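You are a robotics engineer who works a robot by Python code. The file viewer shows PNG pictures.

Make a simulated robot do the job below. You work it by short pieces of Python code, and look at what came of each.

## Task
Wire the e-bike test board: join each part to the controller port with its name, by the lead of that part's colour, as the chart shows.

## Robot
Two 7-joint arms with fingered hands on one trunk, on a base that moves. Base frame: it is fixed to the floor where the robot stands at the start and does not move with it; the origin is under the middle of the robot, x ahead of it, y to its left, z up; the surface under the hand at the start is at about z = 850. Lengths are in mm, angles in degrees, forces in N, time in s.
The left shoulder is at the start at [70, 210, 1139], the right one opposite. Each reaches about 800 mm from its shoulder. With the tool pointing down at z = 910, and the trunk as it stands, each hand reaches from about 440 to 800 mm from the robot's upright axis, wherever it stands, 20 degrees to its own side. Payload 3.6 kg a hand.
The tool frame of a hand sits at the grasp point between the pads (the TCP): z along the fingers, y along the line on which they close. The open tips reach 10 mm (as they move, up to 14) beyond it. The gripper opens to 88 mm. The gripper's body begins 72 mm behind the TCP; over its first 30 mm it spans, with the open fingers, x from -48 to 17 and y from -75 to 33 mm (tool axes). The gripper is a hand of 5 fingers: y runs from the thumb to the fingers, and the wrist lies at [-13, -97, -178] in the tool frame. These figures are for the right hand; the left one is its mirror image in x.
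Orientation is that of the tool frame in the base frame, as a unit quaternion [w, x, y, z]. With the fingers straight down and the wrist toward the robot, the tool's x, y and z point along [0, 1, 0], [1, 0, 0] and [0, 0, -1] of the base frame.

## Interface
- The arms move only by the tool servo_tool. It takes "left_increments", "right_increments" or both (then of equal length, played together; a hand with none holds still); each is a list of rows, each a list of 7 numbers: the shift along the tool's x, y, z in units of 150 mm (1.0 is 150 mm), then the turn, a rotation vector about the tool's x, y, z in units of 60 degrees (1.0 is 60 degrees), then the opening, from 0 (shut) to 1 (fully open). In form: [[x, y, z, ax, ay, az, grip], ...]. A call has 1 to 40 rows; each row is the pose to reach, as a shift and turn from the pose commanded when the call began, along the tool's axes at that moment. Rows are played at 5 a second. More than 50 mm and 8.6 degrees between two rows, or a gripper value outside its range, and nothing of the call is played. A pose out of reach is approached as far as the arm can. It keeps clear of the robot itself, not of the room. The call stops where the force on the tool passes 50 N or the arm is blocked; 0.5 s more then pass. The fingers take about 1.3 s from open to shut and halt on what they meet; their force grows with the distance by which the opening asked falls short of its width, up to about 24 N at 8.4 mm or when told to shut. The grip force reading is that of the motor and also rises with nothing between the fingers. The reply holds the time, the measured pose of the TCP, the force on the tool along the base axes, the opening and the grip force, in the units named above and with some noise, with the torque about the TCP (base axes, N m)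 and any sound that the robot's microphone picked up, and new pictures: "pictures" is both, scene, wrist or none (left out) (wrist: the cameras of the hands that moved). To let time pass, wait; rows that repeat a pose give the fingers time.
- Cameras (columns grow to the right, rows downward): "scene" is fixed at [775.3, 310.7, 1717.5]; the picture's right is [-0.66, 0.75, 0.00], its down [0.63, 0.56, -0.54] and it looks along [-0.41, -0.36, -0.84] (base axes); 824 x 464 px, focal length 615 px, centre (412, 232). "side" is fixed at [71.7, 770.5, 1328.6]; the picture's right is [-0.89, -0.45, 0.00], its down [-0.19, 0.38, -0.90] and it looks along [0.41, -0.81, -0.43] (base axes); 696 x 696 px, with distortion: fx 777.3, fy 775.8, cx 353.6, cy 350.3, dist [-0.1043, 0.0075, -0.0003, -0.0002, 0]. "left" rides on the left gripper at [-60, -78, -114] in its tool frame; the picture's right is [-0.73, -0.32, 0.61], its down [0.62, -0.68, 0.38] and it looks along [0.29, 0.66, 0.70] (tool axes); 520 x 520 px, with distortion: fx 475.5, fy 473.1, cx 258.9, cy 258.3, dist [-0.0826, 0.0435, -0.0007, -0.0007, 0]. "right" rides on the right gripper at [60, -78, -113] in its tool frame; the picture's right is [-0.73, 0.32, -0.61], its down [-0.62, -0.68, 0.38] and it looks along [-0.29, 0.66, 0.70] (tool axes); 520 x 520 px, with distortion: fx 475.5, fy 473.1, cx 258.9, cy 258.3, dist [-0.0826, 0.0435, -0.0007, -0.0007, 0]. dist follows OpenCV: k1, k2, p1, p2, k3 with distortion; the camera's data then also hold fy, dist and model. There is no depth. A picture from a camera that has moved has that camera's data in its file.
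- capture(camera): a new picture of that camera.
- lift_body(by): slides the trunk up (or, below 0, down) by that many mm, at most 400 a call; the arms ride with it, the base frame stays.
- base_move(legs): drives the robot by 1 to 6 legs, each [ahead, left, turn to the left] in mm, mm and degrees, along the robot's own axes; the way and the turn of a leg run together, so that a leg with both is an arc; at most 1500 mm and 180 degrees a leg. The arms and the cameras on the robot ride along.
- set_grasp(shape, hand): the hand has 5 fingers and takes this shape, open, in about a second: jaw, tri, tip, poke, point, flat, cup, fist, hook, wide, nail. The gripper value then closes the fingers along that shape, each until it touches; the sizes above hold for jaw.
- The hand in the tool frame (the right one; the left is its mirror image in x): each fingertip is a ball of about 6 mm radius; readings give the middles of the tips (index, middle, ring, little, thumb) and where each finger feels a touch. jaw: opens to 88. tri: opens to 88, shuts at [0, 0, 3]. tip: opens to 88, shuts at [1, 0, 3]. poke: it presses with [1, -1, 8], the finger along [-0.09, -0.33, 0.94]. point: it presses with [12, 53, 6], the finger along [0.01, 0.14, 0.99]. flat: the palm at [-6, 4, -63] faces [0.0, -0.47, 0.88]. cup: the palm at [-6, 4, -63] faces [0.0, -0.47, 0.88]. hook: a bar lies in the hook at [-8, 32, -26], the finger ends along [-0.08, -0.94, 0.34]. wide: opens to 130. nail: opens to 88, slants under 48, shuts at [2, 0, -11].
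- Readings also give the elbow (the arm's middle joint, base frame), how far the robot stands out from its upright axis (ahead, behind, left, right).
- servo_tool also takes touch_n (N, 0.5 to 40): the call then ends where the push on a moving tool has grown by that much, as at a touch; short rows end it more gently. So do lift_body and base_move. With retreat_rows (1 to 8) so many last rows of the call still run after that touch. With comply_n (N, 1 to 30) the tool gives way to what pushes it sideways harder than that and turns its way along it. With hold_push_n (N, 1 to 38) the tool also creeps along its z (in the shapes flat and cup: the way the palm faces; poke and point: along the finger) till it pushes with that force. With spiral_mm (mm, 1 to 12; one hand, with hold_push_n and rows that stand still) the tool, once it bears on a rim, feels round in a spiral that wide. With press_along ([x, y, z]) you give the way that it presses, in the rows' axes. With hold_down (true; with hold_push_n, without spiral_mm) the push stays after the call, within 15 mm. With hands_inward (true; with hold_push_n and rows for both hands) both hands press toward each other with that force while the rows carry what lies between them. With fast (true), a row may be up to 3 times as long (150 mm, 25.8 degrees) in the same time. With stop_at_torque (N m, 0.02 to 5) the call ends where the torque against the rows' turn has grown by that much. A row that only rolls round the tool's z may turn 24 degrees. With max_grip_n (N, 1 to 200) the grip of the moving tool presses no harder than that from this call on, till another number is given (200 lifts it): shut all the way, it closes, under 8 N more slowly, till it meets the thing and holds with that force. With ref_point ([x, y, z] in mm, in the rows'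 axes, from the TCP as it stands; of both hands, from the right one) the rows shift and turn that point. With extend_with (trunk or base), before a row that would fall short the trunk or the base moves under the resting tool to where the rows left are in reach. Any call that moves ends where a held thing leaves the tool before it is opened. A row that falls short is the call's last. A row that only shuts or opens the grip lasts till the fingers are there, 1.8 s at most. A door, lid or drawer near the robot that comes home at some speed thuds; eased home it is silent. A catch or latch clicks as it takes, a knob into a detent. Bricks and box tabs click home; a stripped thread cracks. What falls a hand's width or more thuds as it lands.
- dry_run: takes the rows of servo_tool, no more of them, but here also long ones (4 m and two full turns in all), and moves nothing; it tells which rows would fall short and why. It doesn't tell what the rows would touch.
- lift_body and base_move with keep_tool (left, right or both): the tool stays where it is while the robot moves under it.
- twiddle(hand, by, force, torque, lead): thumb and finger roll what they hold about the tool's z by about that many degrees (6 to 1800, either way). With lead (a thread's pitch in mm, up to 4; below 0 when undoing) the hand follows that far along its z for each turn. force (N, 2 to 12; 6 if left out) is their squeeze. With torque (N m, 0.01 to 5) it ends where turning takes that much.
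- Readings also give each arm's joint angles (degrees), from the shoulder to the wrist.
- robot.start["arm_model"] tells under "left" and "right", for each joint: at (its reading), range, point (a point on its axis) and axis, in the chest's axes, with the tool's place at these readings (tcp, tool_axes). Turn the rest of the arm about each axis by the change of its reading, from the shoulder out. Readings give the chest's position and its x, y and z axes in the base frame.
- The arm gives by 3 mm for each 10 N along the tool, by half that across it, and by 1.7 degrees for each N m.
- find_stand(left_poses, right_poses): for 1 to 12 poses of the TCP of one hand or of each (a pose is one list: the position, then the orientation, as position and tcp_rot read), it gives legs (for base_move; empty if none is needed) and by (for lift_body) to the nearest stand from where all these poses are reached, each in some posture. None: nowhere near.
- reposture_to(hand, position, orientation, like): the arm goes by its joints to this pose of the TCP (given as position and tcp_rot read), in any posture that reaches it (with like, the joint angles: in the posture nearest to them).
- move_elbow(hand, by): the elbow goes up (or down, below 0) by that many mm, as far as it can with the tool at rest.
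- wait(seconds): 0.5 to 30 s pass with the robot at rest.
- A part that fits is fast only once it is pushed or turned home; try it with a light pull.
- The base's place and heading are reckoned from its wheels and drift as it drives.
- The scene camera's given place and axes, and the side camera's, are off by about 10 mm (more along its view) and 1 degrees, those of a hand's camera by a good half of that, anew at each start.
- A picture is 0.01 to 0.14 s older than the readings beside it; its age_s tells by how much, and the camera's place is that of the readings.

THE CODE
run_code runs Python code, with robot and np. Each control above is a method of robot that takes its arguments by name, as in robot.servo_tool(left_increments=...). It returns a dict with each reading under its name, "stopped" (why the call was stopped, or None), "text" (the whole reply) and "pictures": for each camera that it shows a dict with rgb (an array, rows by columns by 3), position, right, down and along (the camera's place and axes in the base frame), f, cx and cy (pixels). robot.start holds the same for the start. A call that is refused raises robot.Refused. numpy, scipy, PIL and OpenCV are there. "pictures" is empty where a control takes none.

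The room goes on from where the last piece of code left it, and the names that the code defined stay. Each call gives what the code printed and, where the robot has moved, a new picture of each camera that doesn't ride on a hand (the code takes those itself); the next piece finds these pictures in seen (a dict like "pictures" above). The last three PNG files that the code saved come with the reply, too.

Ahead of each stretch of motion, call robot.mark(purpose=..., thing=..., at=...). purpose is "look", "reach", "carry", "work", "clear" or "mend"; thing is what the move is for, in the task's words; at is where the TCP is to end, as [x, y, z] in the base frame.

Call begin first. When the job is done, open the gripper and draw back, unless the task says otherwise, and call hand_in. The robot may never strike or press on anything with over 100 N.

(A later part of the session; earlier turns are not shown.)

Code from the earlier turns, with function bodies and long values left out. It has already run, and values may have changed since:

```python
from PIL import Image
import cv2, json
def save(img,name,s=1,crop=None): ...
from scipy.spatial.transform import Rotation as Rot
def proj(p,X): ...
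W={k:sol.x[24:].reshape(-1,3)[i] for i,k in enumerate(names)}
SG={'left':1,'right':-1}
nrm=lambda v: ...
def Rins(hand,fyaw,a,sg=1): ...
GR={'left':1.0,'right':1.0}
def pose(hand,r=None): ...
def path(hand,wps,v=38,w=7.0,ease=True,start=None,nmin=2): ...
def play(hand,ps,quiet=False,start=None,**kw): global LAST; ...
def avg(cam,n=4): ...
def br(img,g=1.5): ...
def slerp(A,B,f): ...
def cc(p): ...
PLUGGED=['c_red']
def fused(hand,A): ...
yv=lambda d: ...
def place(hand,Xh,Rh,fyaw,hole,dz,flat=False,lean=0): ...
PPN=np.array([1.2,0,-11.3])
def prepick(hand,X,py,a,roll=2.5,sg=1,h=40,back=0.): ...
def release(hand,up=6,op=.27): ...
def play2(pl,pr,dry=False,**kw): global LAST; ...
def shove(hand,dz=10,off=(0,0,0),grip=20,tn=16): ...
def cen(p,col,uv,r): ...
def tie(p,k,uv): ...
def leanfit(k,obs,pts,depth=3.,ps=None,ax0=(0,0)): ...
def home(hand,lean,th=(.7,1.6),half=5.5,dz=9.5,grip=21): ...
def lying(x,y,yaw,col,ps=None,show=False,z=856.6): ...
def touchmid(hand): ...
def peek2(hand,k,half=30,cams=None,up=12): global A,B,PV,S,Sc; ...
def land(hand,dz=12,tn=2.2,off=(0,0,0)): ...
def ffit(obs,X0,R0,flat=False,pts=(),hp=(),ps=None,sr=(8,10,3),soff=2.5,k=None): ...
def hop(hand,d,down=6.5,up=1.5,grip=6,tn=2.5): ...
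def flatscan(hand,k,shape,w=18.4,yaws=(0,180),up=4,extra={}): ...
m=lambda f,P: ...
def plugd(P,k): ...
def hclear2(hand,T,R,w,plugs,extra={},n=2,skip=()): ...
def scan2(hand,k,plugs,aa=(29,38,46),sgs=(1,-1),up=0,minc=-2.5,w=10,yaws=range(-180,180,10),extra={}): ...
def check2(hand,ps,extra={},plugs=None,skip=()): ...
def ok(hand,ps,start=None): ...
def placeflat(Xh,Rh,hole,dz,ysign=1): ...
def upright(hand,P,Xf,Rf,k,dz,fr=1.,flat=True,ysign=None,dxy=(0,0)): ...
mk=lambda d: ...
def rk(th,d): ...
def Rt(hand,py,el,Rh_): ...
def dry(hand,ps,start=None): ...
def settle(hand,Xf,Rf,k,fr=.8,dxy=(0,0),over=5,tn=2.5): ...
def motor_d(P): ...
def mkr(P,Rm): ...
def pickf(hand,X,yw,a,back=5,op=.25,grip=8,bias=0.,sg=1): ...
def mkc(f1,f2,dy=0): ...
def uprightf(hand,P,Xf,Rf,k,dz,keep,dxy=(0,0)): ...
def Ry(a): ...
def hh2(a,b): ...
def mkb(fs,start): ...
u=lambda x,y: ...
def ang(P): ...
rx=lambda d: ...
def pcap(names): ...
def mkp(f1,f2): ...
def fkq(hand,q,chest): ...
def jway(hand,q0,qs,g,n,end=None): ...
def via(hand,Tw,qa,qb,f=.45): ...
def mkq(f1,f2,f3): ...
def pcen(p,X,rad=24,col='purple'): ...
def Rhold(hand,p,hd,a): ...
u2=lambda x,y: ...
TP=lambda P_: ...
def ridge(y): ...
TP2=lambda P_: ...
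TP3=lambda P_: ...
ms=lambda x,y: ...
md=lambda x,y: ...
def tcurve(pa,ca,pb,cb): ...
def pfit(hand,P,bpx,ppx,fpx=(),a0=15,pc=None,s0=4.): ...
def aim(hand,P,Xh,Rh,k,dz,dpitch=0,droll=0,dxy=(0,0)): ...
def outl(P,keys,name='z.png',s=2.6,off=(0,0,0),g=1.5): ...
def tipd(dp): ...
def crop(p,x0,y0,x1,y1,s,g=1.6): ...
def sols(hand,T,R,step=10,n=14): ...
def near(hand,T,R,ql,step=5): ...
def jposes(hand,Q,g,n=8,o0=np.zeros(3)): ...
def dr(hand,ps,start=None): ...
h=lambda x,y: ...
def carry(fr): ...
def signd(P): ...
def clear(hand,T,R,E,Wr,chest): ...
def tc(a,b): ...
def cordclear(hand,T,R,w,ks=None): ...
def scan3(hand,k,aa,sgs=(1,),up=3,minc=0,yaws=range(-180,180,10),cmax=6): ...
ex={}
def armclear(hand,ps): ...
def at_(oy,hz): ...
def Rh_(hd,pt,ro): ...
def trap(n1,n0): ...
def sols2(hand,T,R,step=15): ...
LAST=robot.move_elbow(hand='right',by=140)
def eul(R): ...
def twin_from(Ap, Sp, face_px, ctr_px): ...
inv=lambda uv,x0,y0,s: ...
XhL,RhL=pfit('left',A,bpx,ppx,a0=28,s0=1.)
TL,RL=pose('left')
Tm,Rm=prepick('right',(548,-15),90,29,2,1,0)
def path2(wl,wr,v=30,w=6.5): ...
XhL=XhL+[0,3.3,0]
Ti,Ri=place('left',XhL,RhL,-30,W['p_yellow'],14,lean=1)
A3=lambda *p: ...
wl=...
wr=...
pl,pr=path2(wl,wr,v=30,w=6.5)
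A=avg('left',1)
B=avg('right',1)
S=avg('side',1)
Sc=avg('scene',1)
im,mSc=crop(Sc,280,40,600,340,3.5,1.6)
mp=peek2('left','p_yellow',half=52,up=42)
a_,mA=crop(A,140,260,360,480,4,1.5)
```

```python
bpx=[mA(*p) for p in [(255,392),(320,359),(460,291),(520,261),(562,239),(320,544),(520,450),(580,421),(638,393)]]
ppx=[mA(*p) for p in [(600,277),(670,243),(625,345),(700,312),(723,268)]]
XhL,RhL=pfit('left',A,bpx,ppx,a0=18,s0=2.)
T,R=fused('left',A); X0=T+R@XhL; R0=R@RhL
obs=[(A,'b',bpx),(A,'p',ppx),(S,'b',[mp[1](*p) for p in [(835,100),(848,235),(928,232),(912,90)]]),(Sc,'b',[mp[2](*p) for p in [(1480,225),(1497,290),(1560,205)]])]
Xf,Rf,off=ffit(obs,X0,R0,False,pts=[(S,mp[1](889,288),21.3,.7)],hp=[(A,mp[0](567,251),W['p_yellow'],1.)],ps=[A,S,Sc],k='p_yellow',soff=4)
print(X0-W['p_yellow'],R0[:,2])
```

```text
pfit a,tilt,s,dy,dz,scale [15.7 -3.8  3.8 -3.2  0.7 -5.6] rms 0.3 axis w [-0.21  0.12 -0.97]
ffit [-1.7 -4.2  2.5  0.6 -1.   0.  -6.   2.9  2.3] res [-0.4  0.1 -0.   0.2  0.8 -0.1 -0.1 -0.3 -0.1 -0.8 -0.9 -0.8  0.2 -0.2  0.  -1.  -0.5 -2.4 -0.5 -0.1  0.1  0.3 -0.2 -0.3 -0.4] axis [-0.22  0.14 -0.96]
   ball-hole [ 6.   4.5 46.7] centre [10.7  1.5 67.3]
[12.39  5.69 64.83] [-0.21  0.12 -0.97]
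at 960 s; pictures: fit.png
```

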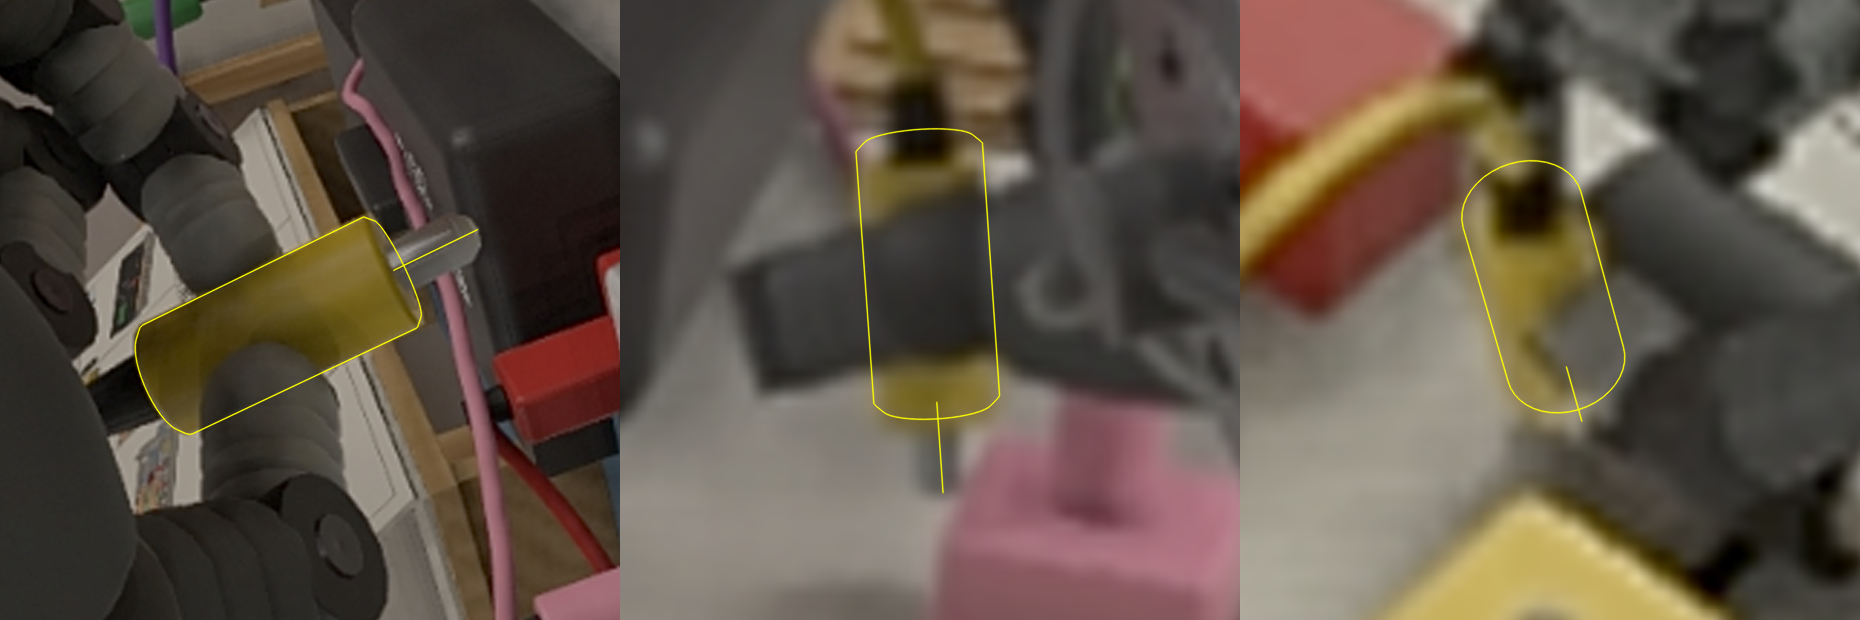

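```python
Xf2=Xf+[0,0,-1.2]
Tn,Rn,st=upright('left',A,Xf2,Rf,'p_yellow',5.,fr=.22,flat=False)
XhL,RhL=st[1].T@(Xf2-st[0]),st[1].T@Rf
ps=path('left',[(Tn+[0,0,14],Rn,0),(Tn,Rn,0)],v=13,w=4,start=st)
print(hclear2('left',Tn-[0,0,20]-[4,-2,0],Rn,8,PLUGGED,ex,3,('p_yellow',)))
if ok('left',ps,st): play('left',ps,start=st,max_grip_n=7)
mp=peek2('left','p_yellow',half=26)
```

```text
[(3.7, 'disp', 79), (6.9, 'thr', 7), (14.8, 'board', 75)]
every row is in reach
t 962.5 left pos [187.1, -112.5, 912.0] F [0.1, -0.3, -0.2] M [-0.01, 0.0, 0.0] w 6.7 gf 6.9 q [-15.9, 23.1, -65.1, 102.4, 9.2, -3.4, -85.1] chest 1381.2 stopped None
   > left_touch: [[-2.8, 4.1, -8.1], -, -, -, [-1.8, -9.2, -10.0]]
   > right_touch: [[3.3, 5.1, -9.8], -, -, -, [2.2, -8.1, -10.0]]
   > left joints allow a turn about the tool's z of: [130.0, -100.0]
left p_yellow [446. 260.] side p_yellow [909. 441.] scene p_yellow [1538.  406.]
at 962 s; pictures: scene, side, peek.png
```

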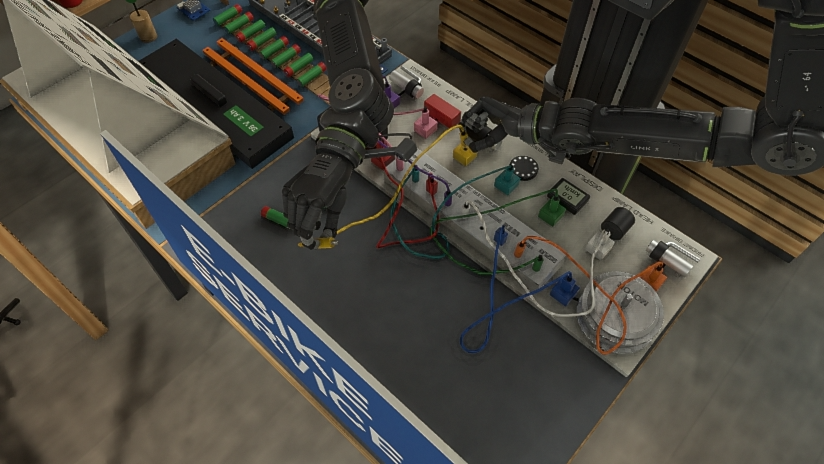

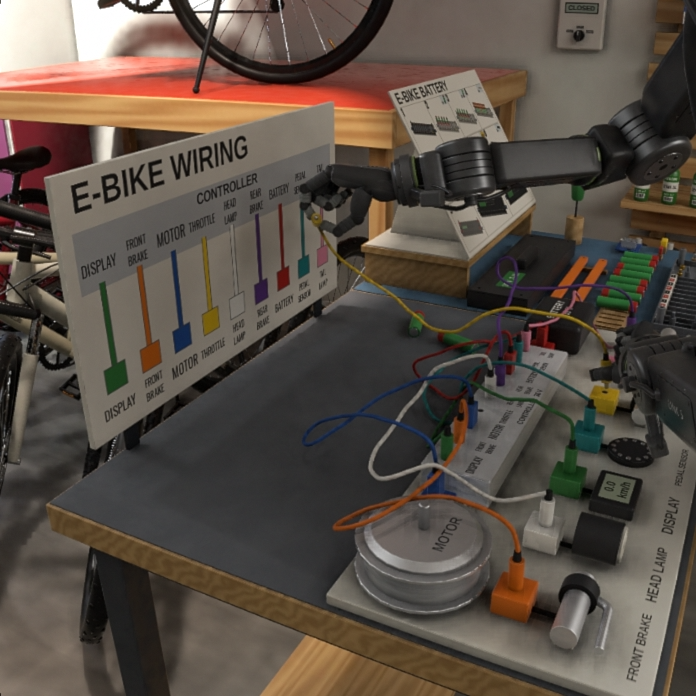

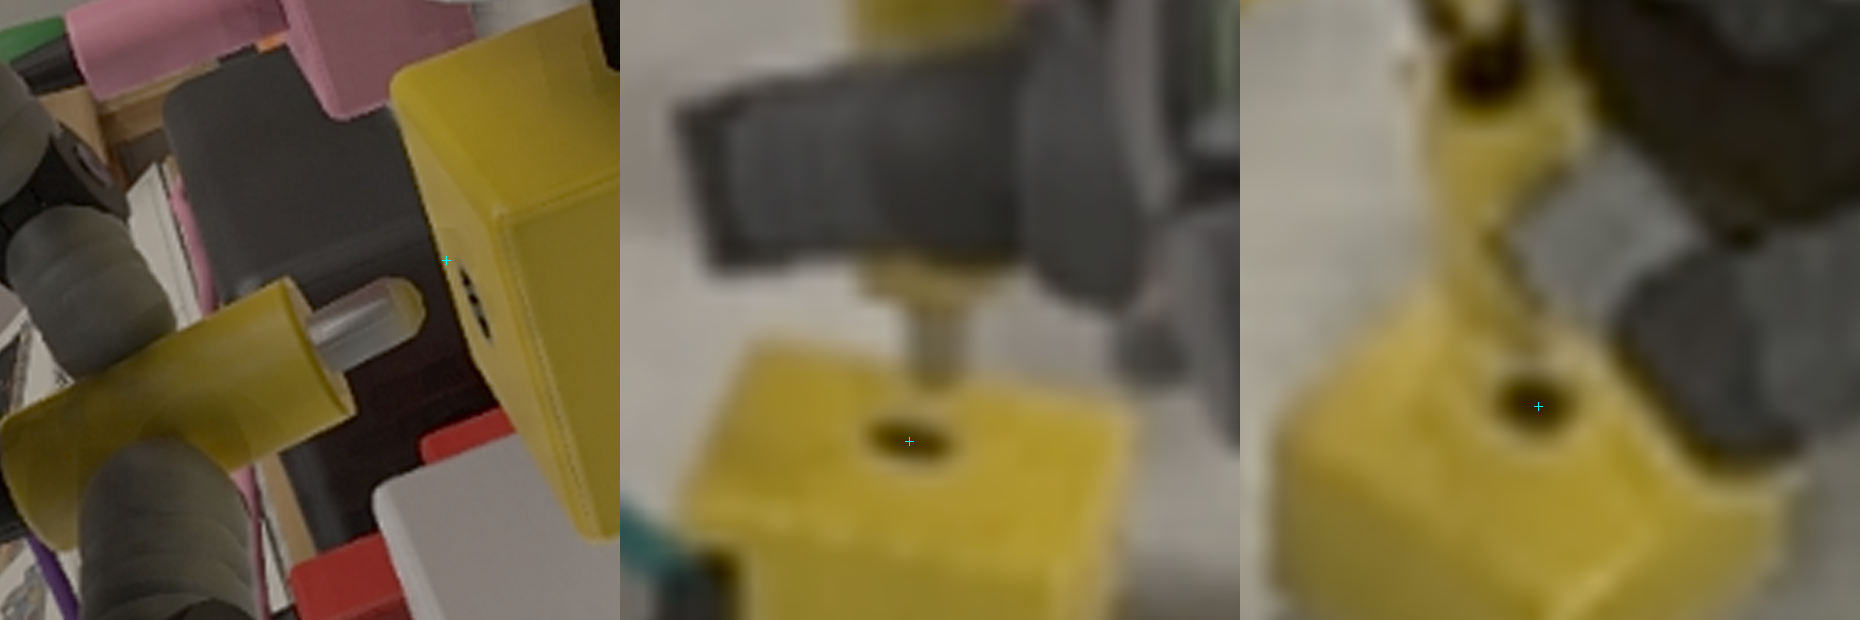

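```python
def balloff(k,obs):
    """obs: (picture, ball pixel, hole pixel)"""
    J=[];b=[]
    for p,ub,uh in obs:
        q=cc(p); Jp=np.array([proj(q,W[k]+[0,0,3]+d*.5)-proj(q,W[k]+[0,0,3]-d*.5) for d in np.eye(3)]).T; s=np.linalg.norm(Jp,2)**.5
        J.append(Jp/s); b.append((np.array(ub)-uh)/s)
    J=np.vstack(J); b=np.concatenate(b); x=np.linalg.lstsq(J,b,rcond=None)[0]; print('ball-hole',x.round(1),'res',(J@x-b).round(2),'sv',np.linalg.svd(J)[1].round(2)); return x
d=balloff('p_yellow',[(A,mp[0](394,308),mp[0](473,298)),(S,mp[1](937,360),mp[1](910,440))])
T,R=fused('left',A); X0=T+R@XhL; R0=R@RhL
obs=[(A,'b',[mp[0](*p) for p in [(10,415),(70,386),(190,325),(280,278),(240,472),(300,443),(352,415)]]),(A,'p',[mp[0](*p) for p in [(315,310),(380,279),(345,371),(405,342),(425,305)]]),
     (S,'b',[mp[1](*p) for p in [(850,25),(860,275),(1008,20)]]),(Sc,'b',[mp[2](*p) for p in [(1418,110),(1432,210),(1452,290),(1575,95)]])]
Xf,Rf,off=ffit(obs,X0,R0,False,pts=[(S,mp[1](937,360),21.3,.7)],hp=[(A,mp[0](473,298),W['p_yellow'],1.)],ps=[A,S,Sc],k='p_yellow',soff=5)
```

```text
ball-hole [-0.7 -1.9  6.3] res [-0.12 -0.06 -0.2   0.18] sv [2.06 2.   0.42]
ffit [ 0.2 -0.6  0.2 -0.6 -0.5  0.  -4.4 -0.3  1.2] res [ 0.1 -0.3 -0.   1.   0.1  0.2  0.5 -0.1 -0.7 -0.4 -0.1 -0.4 -1.  -1.3 -0.5 -0.3  0.4 -0.  -0.3  0.1  0.5  0.4  0.4] axis [-0.18  0.1  -0.98]
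   ball-hole [-1.1 -1.2  6.7] centre [ 2.7 -3.4 27.5]
at 962 s; pictures: fit.png
```

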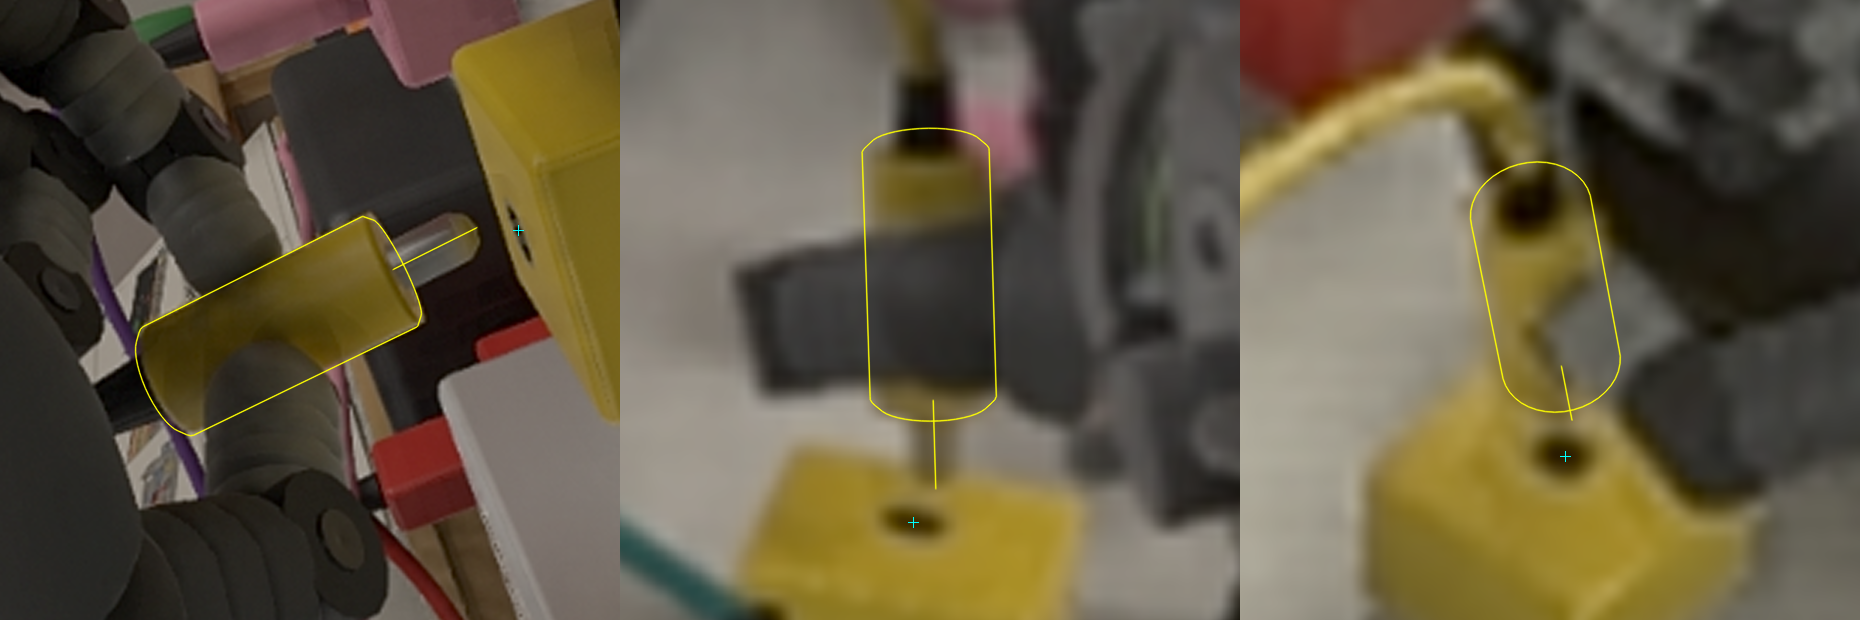

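```python
T,R=fused('left',A); o=np.array([.9,1.5,0])
play('left',[(T+o*.7+[0,0,-1],R,0),(T+o+[0,0,-3],R,0),(T+o+[0,0,-5.2],R,0),(T+o+[0,0,-7.2],R,0),(T+o+[0,0,-9],R,0)],start=(T,R),touch_n=2.5,max_grip_n=7)
print('moved',(pose('left')[0]-T).round(1))
mp=peek2('left','p_yellow',half=26)
```

```text
t 964.2 left pos [187.6, -111.5, 905.8] F [0.3, 0.5, -1.3] M [-0.01, -0.02, 0.03] w 6.5 gf 7.2 q [-15.4, 23.3, -65.4, 101.1, 9.3, -2.1, -84.8] chest 1381.2 stopped stopped in row 5 (left hand): the force on the tool changed by as much as was asked; the commanded pose now lies on the row's line, as far along as the tool got
   > left_touch: [[-2.7, 4.0, -8.3], -, -, -, [-2.3, -9.3, -9.6]]
   > right_touch: [[2.9, 5.0, -9.9], -, -, -, [1.6, -8.0, -9.9]]
   > left joints allow a turn about the tool's z of: [130.0, -100.0]
   > stopped in row 5 (left hand): the force on the tool changed by as much as was asked; the commanded pose now lies on the row's line, as far along as the tool got
moved [-0.4  0.9 -6.8]
left p_yellow [445. 260.] side p_yellow [909. 441.] scene p_yellow [1538.  406.]
at 964 s; pictures: scene, side, peek.png
```

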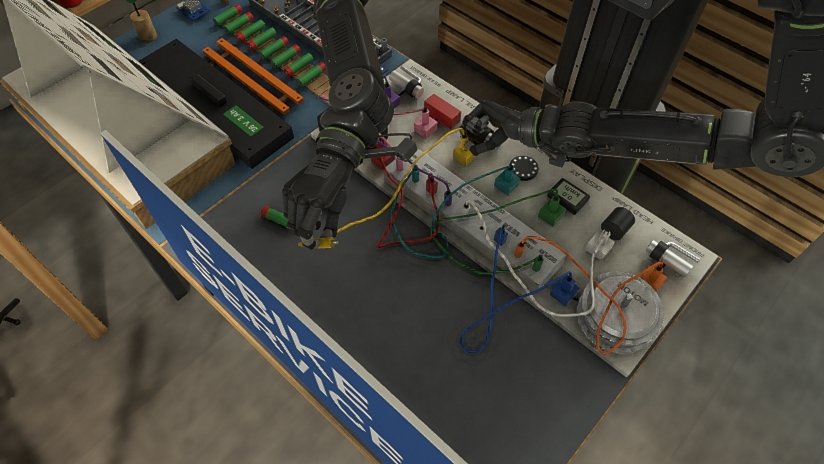

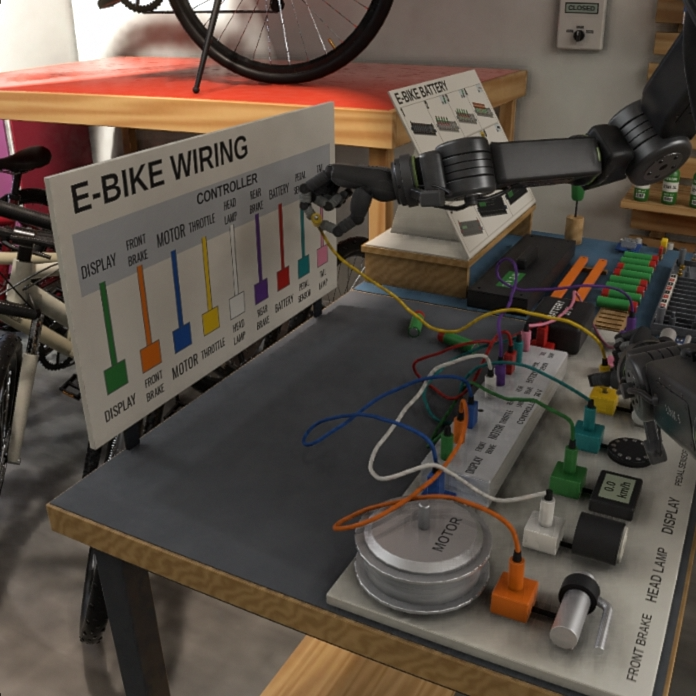

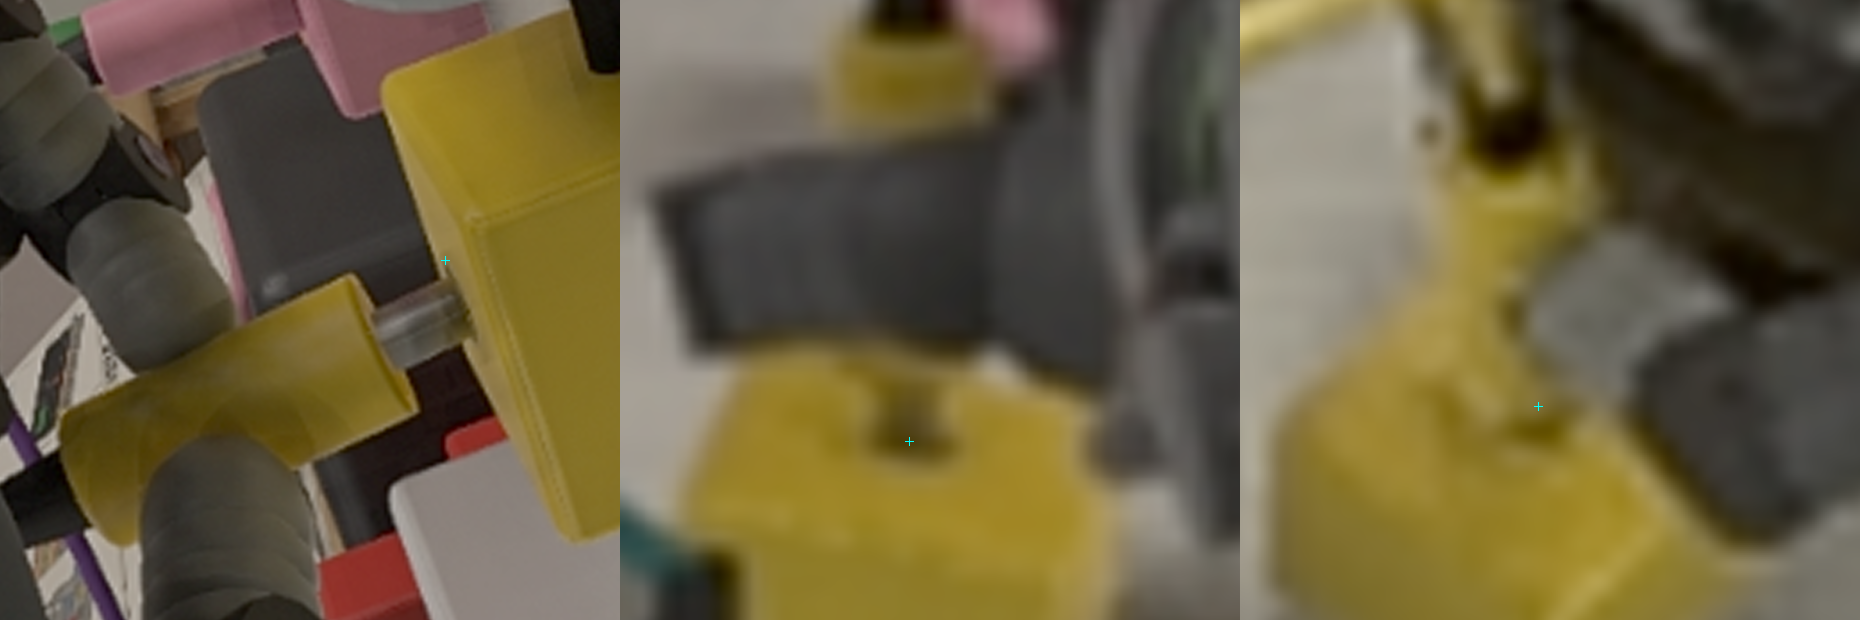

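```python
robot.mark(purpose='work',thing='yellow lead: press the plug into the throttle socket',at=[183,-109,895])
def home2(hand,lean,dp=0.,th=(.7,1.6),half=5.5):
    T,R=fused(hand,A if hand=='left' else B); pp_=PPN*[-SG[hand],1,1]+[0,-2,0]; P=T+R@pp_; t=-R[:,1]*[1,1,0]
    f=nrm(R[:,2]*[1,1,0]); l=np.cross([0,0,1.],f); L=np.array([lean[0],lean[1],0.]); rise=np.sum(L**2)/2/24
    ps=[]
    for s,dz,k in((.35,-.3,0),(.7,-.5,0),(1,-.6,0),(1,-.6-half/2,.5),(1,-.6-half,1)):
        Rn=Rot.from_rotvec(l*np.radians(dp*s)).as_matrix()@R; ps.append((P-L*s+[0,0,dz+rise*(1-(1-s)**2)]+t*th[0]*k-Rn@pp_,Rn,0))
    play(hand,ps,start=(T,R),max_grip_n=9); return t
t_=home2('left',(4.3,-2.4),dp=1.5)
F=np.array(LAST['left_force']); print(F,LAST['left_gripper_width'])
if 'snap' not in LAST['text'] and np.hypot(F[0],F[1])<4.5 and LAST['left_gripper_width']>4.5: print(shove('left',9.5,t_*1.6,21))
mp=peek2('left','p_yellow',half=26)
```

```text
t 965.7 left pos [184.6, -108.1, 902.9] F [0.9, -0.3, 7.3] M [0.05, 0.04, -0.04] w 6.1 gf 9.3 q [-15.6, 23.6, -65.4, 101.4, 9.6, -3.3, -84.1] chest 1381.3 stopped None
   > left_touch: [[-2.2, 3.9, -8.0], -, -, -, [-2.2, -9.1, -8.7]]
   > right_touch: [[3.3, 5.3, -10.6], -, -, -, [1.7, -9.0, -9.8]]
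   > left joints allow a turn about the tool's z of: [130.0, -100.0]
[ 0.9 -0.3  7.3] 6.1
t 966.7 left pos [184.3, -107.1, 895.2] F [-0.6, -1.6, 13.6] M [0.09, 0.06, 0.02] w 5.3 gf 21.0 q [-14.8, 23.4, -65.9, 99.4, 9.9, -1.6, -83.7] chest 1383.8 stopped None
   > left_touch: [[-0.4, 5.0, -6.8], -, -, -, [-1.5, -7.8, -8.2]]
   > right_touch: [[4.0, 5.4, -10.1], -, -, -, [1.6, -7.5, -10.5]]
   > left joints allow a turn about the tool's z of: [140.0, -100.0]
   > heard: snap
[[-2.8, 8.5, -10.2], [7.0, -1.5, -49.1], [21.5, -3.4, -55.7], [30.3, -5.3, -59.7], [0.0, -10.6, -11.6]]
True
left p_yellow [447. 262.] side p_yellow [909. 441.] scene p_yellow [1538.  406.]
at 967 s; pictures: scene, side, peek.png
```

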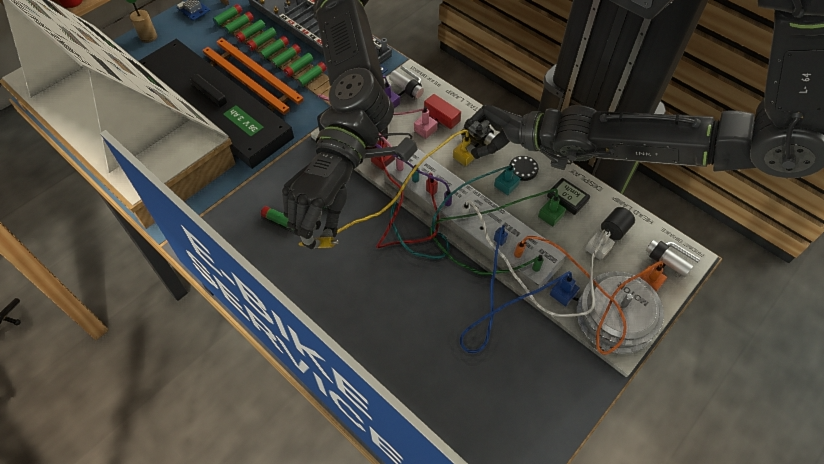

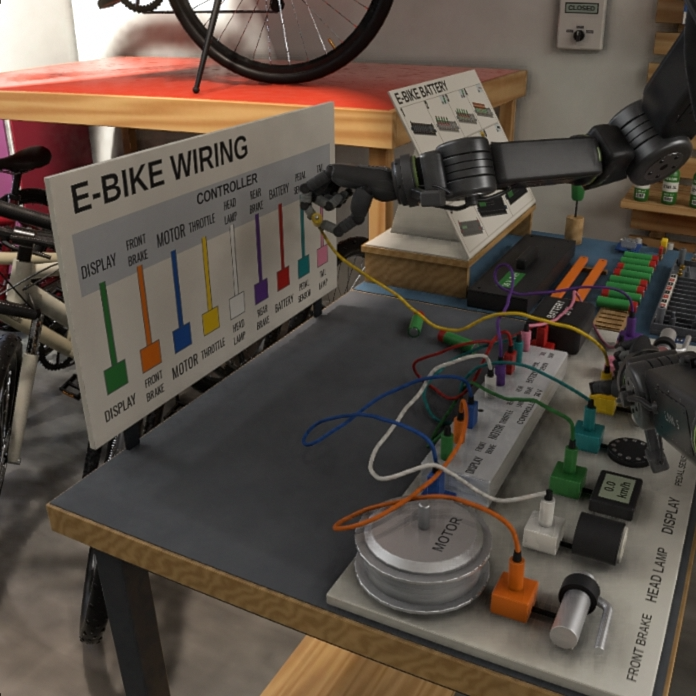

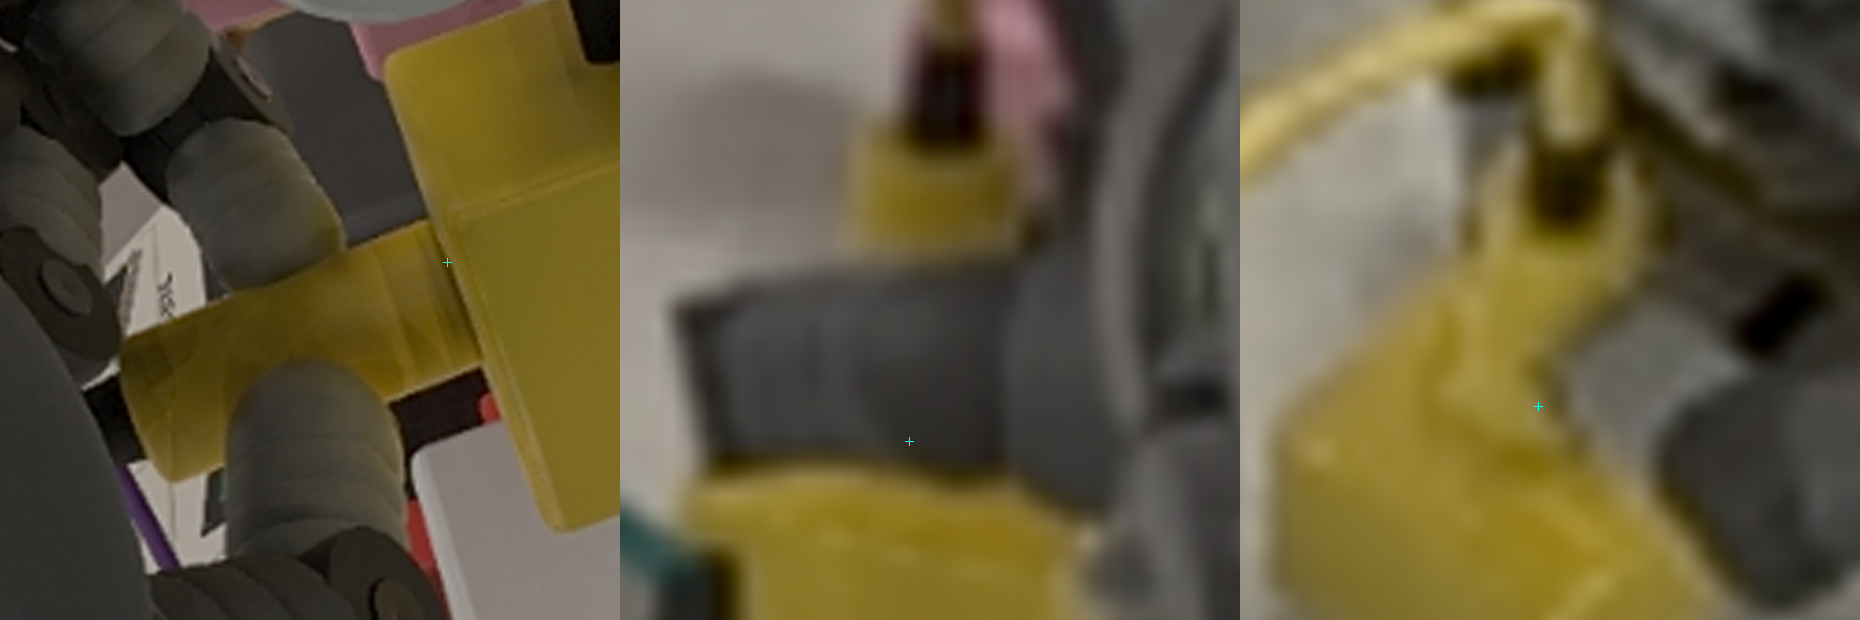

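```python
PLUGGED.append('p_yellow')
robot.mark(purpose='clear',thing='yellow lead (left hand)',at=[170,40,1030])
release('left',5,.2)
TL,RL=pose('left'); TR,RR=pose('right'); f_=RL[:,2]; print(TL,LAST['left_force'],LAST.get('left_touch'),eul(RR))
pl=[(TL-f_*5+[0,0,3],RL,.2),(TL-f_*14+[0,0,4],RL,.2)]
pl+=path('left',[(TL-f_*26+[0,0,20],RL,.2),(A3(165,-75,975),RL,.3),(A3(175,40,1030),Rins('left',-25,30),.5)],v=24,start=pl[-1][:2])
check2('left',pl,ex,skip=('in_p_yellow',)); print(dr('left',pl))
print('now'); sols2('right',TR,RR)
for P,yaw in (((540,-15),90),((530,-30),105),((520,-20),75)):
    Tm,Rm=prepick('right',P,yaw,29,2,1,0); print(P,yaw); sols2('right',Tm,Rm,20)
```

```text
[ 185.1 -106.6  895.8] [-0.7, -0.5, 0.5] None [30. 49. 14.]
left 12 margin [26, 22, 18, 14, 13, 13, 17, 13, 9, 6, 4, 2]
  clear [((12.4, 'disp', 79), 0), ((16.0, 'thr', 3), 1), ((25.4, 'thr', 1), 2), ((37.2, 'in_p_teal', 17), 3)]
every row is in reach
now
   (11, [85, 28, -135, 105, -28, -64, 142], [347, -336, 1340])
   (23, [75, 35, -120, 105, -31, -58, 130], [321, -365, 1299])
   (29, [61, 39, -102, 105, -33, -51, 118], [290, -382, 1254])
   (36, [46, 40, -83, 105, -33, -45, 104], [254, -384, 1209])
   (39, [32, 37, -65, 105, -30, -38, 88], [218, -372, 1167])
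   (39, [20, 30, -49, 105, -23, -33, 70], [183, -345, 1131])
   (39, [12, 22, -36, 105, -13, -29, 47], [151, -307, 1103])
   (34, [6, 12, -24, 105, 1, -28, 22], [125, -260, 1085])
   (23, [2, 1, -14, 105, 14, -29, -4], [107, -206, 1078])
   (12, [0, -11, -5, 105, 24, -33, -26], [97, -150, 1083])
   (0, [0, -22, 5, 105, 30, -39, -44], [97, -95, 1099])
   (11, [85, 28, -135, 105, 152, 64, -38], [347, -336, 1340])
   (15, [75, 35, -120, 105, 149, 58, -50], [321, -365, 1299])
   (17, [61, 39, -102, 105, 147, 51, -62], [290, -382, 1254])
   (16, [46, 40, -83, 105, 147, 45, -76], [254, -384, 1209])
   (13, [32, 37, -65, 105, 150, 38, -92], [218, -372, 1167])
   (7, [20, 30, -49, 105, 157, 33, -110], [183, -345, 1131])
   (8, [0, -11, -5, 105, -156, 33, 154], [97, -150, 1083])
   (0, [0, -22, 5, 105, -150, 39, 136], [97, -95, 1099])
(540, -15) 90
   (24, [60, 14, -122, 60, -5, -18, 147], [325, -261, 1220])
   (40, [51, 18, -102, 60, 10, -18, 113], [299, -277, 1190])
   (40, [41, 18, -82, 60, 21, -21, 84], [268, -278, 1159])
   (38, [31, 15, -61, 60, 26, -25, 59], [237, -265, 1132])
   (32, [23, 9, -42, 60, 26, -29, 39], [210, -239, 1111])
   (23, [18, 1, -24, 60, 24, -34, 22], [189, -203, 1100])
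   (14, [15, -8, -7, 60, 20, -38, 6], [177, -162, 1099])
   (4, [16, -18, 10, 60, 15, -41, -10], [175, -120, 1109])
   (1, [68, 8, -141, 60, 162, 20, -2], [344, -233, 1247])
   (4, [41, 18, -82, 60, -159, 21, -96], [268, -278, 1159])
   (9, [31, 15, -61, 60, -154, 25, -121], [237, -265, 1132])
   (10, [23, 9, -42, 60, -154, 29, -141], [210, -239, 1111])
   (8, [18, 1, -24, 60, -156, 34, -158], [189, -203, 1100])
(530, -30) 105
   (8, [67, 12, -139, 57, -72, -11, -143], [340, -253, 1244])
   (6, [59, 18, -119, 57, -38, -2, 165], [320, -278, 1219])
   (40, [50, 21, -99, 57, 72, -8, 37], [294, -291, 1190])
   (40, [40, 20, -77, 57, 69, -18, 23], [266, -289, 1161])
   (39, [31, 17, -57, 57, 61, -26, 12], [239, -274, 1135])
   (33, [24, 10, -37, 57, 53, -35, 2], [216, -247, 1115])
   (25, [20, 2, -19, 57, 44, -42, -9], [199, -212, 1104])
   (15, [18, -7, -2, 57, 34, -48, -20], [192, -172, 1104])
   (6, [19, -16, 16, 57, 23, -53, -31], [194, -133, 1113])
   (8, [67, 12, -139, 57, 108, 11, 37], [340, -253, 1244])
   (22, [59, 18, -119, 57, 142, 2, -15], [320, -278, 1219])
   (29, [50, 21, -99, 57, -108, 8, -143], [294, -291, 1190])
   (14, [40, 20, -77, 57, -111, 18, -157], [266, -289, 1161])
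   (4, [31, 17, -57, 57, -119, 26, -168], [239, -274, 1135])
   (0, [20, 2, -19, 57, -136, 42, 171], [199, -212, 1104])
   (11, [18, -7, -2, 57, -146, 48, 160], [192, -172, 1104])
   (6, [19, -16, 16, 57, -157, 53, 149], [194, -133, 1113])
(520, -20) 75
   (15, [62, 14, -126, 70, 0, -37, 157], [327, -261, 1224])
   (34, [51, 19, -107, 70, -1, -37, 137], [297, -283, 1189])
   (40, [39, 20, -86, 70, -2, -37, 118], [260, -288, 1155])
   (40, [28, 17, -66, 70, -2, -36, 98], [221, -277, 1124])
   (34, [18, 11, -47, 70, -2, -36, 78], [185, -249, 1101])
   (25, [12, 2, -29, 70, -2, -35, 58], [156, -209, 1088])
   (15, [8, -8, -13, 70, -2, -35, 38], [137, -162, 1087])
   (3, [7, -19, 4, 70, -1, -35, 17], [132, -112, 1098])
at 969 s; pictures: scene, side
```

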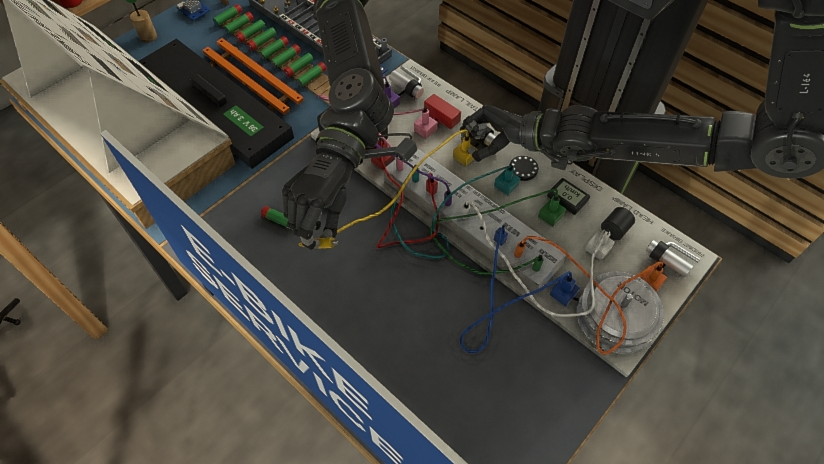

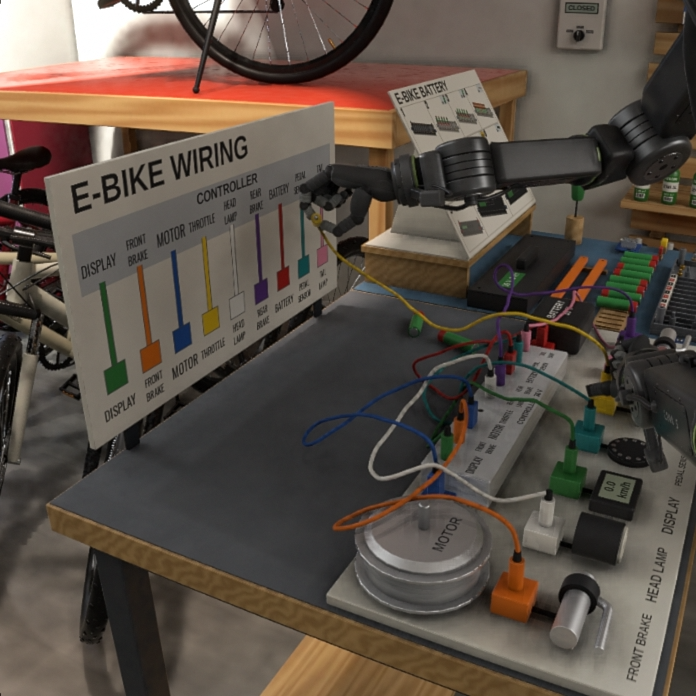

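```python
Rc=Rins('right',82,38); Tc=W['c_yellow']+[0,0,14.4+6]-Rc@PPN
print('c_yellow'); sols2('right',Tc,Rc,15)
opts={}
for P,yaw in (((520,-35),105),((510,-40),120),((500,-45),135),((490,-50),150)):
    Tm,Rm=prepick('right',P,yaw,29,2,1,0); pdir=yv(yaw)
    p1=path('right',[((TR+Tm)/2-pdir*35+[0,0,25],slerp(RR,Rm,.6),0),(Tm-pdir*45+[0,0,62],Rm,0),(Tm+[0,0,-3],Rm,0)],v=40,w=8)
    p2=path('right',[(Tm+[-5,5,60],slerp(Rm,Rc,.1),0),(A3(440,0,1010),slerp(Rm,Rc,.55),0),(A3(350,25,1020),slerp(Rm,Rc,.9),0),(Tc+[0,0,70],Rc,0),(Tc-[0,0,5],Rc,0)],v=45,w=8,start=p1[-1][:2])
    print(P,yaw,len(p1),len(p2),hclear2('right',Tm,Rm,22,PLUGGED,ex,1,('mat',)),dr('right',(p1+p2)[:40])[:170])
```

```text
c_yellow
   (7, [41, 29, -90, 86, 117, -52, -165], [254, -334, 1171])
   (11, [30, 28, -74, 86, 104, -62, -160], [217, -329, 1141])
   (8, [20, 24, -58, 86, 93, -72, -159], [182, -311, 1115])
   (10, [71, 17, -137, 86, -1, 35, -23], [343, -281, 1263])
   (24, [62, 23, -123, 86, -26, 37, -6], [319, -310, 1234])
   (37, [52, 28, -107, 86, -47, 44, 7], [289, -328, 1203])
   (28, [41, 29, -90, 86, -63, 52, 15], [254, -334, 1171])
   (19, [30, 28, -74, 86, -76, 62, 20], [217, -329, 1141])
   (8, [20, 24, -58, 86, -87, 72, 21], [182, -311, 1115])
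(520, -35) 105 10 24 [(57.2, 'r1_6', 21)] every row is in reach
(510, -40) 120 10 23 [(50.8, 'r1_6', 17)] every row is in reach
(500, -45) 135 11 21 [(45.9, 'r1_6', 15)] every row is in reach
(490, -50) 150 13 20 [(43.3, 'r1_6', 15)] every row is in reach
at 969 s; pictures: scene, side
```

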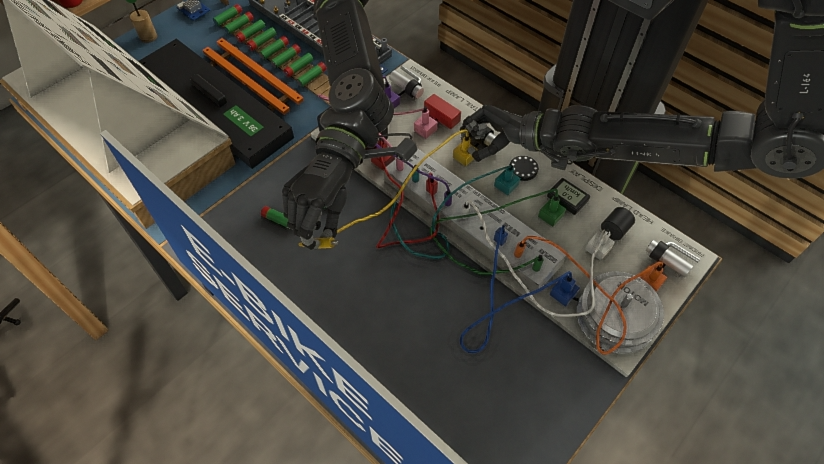

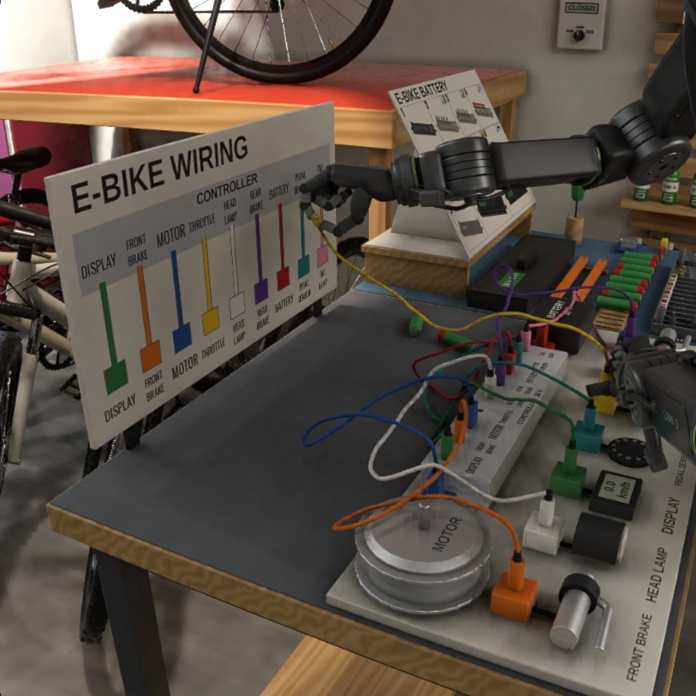

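```python
pl=[(TL-f_*5+[0,0,3],RL,.2),(TL-f_*14+[0,0,5],RL,.2)]
pl+=path('left',[(TL-f_*26+[0,0,22],RL,.2),(A3(168,-75,975),RL,.3),(A3(182,20,1015),Rins('left',-28,32),.5)],v=22,start=pl[-1][:2])
ym=112.; Tm,Rm=prepick('right',(518,-35),ym,29,2,1,0); pdir=yv(ym)
pr=[(TR,RR,0)]*2+path('right',[((TR+Tm)/2-pdir*30+[0,0,25],slerp(RR,Rm,.6),0),(Tm-pdir*42+[0,0,62],Rm,0)],v=18,w=5)
check2('left',pl,ex,skip=('in_p_yellow',)); check2('right',pr,ex); play2(pl,pr,dry=True)
if 'every row' in dr('left',pl) and 'every row' in dr('right',pr): play2(pl,pr,max_grip_n=7)
B=avg('right',1); S=avg('side',2); Sc=avg('scene',2); save(br(B['rgb'],1.4),'b.png',1.5)
im,mS=crop(S,260,270,660,440,4,1.6); Image.fromarray(im).save('a.png')
```

```text
left 12 margin [26, 22, 19, 15, 15, 16, 19, 15, 12, 9, 6, 5]
  clear [((12.4, 'disp', 79), 0), ((16.9, 'thr', 3), 1), ((25.4, 'thr', 1), 2), ((36.6, 'in_p_teal', 18), 3)]
right 13 margin [39, 39, 39, 41, 43, 45, 48, 52, 54, 54, 54, 54, 54]
  clear [((60.2, 'chart', 48), 12), ((60.4, 'chart', 48), 11), ((60.9, 'chart', 48), 10), ((61.9, 'chart', 48), 9)]
13 ['every row is in reach', 'left fingertips at the last pose, as now bent (base frame): [[166.0, 12.0, 1019.0], [157.0, 38.0, 1042.0], [159.0, 39.0, 1057.0], [160.0, 40.0, 1069.0], [179.0, 39.0, 1019.0]]', 'right fingertips at the last pose, as now bent (base frame): [[541.0, -69.0, 922.0], [540.0, -97.0, 949.0], [545.0, -111.0, 948.0], [547.0, -123.0, 947.0], [521.0, -78.0, 923.0]]']
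t 971.7 left pos [181.4, 21.0, 1014.7] F [-0.3, 0.1, 0.2] M [0.0, -0.02, -0.01] w 42.4 gf 0.0 q [-28.1, 51.3, -52.4, 138.4, 10.6, -16.9, -78.1] chest 1383.2 stopped None
   > right_touch: [[3.0, 5.5, -8.9], -, -, -, [2.2, -7.6, -9.4]]
   > left joints allow a turn about the tool's z of: [20.0, -110.0]
   > right joints allow a turn about the tool's z of: [10.0, -50.0]
t 971.7 right pos [531.7, -69.5, 911.7] F [-0.1, -1.4, -0.4] M [0.02, 0.02, 0.0] w 7.2 gf 3.1 q [70.6, 28.2, -123.6, 71.6, 164.7, -3.1, -39.7] chest 1383.2 stopped None
   > right_touch: [[3.0, 5.5, -8.9], -, -, -, [2.2, -7.6, -9.4]]
   > left joints allow a turn about the tool's z of: [20.0, -110.0]
   > right joints allow a turn about the tool's z of: [10.0, -50.0]
at 972 s; pictures: scene, side, b.png, a.png
```

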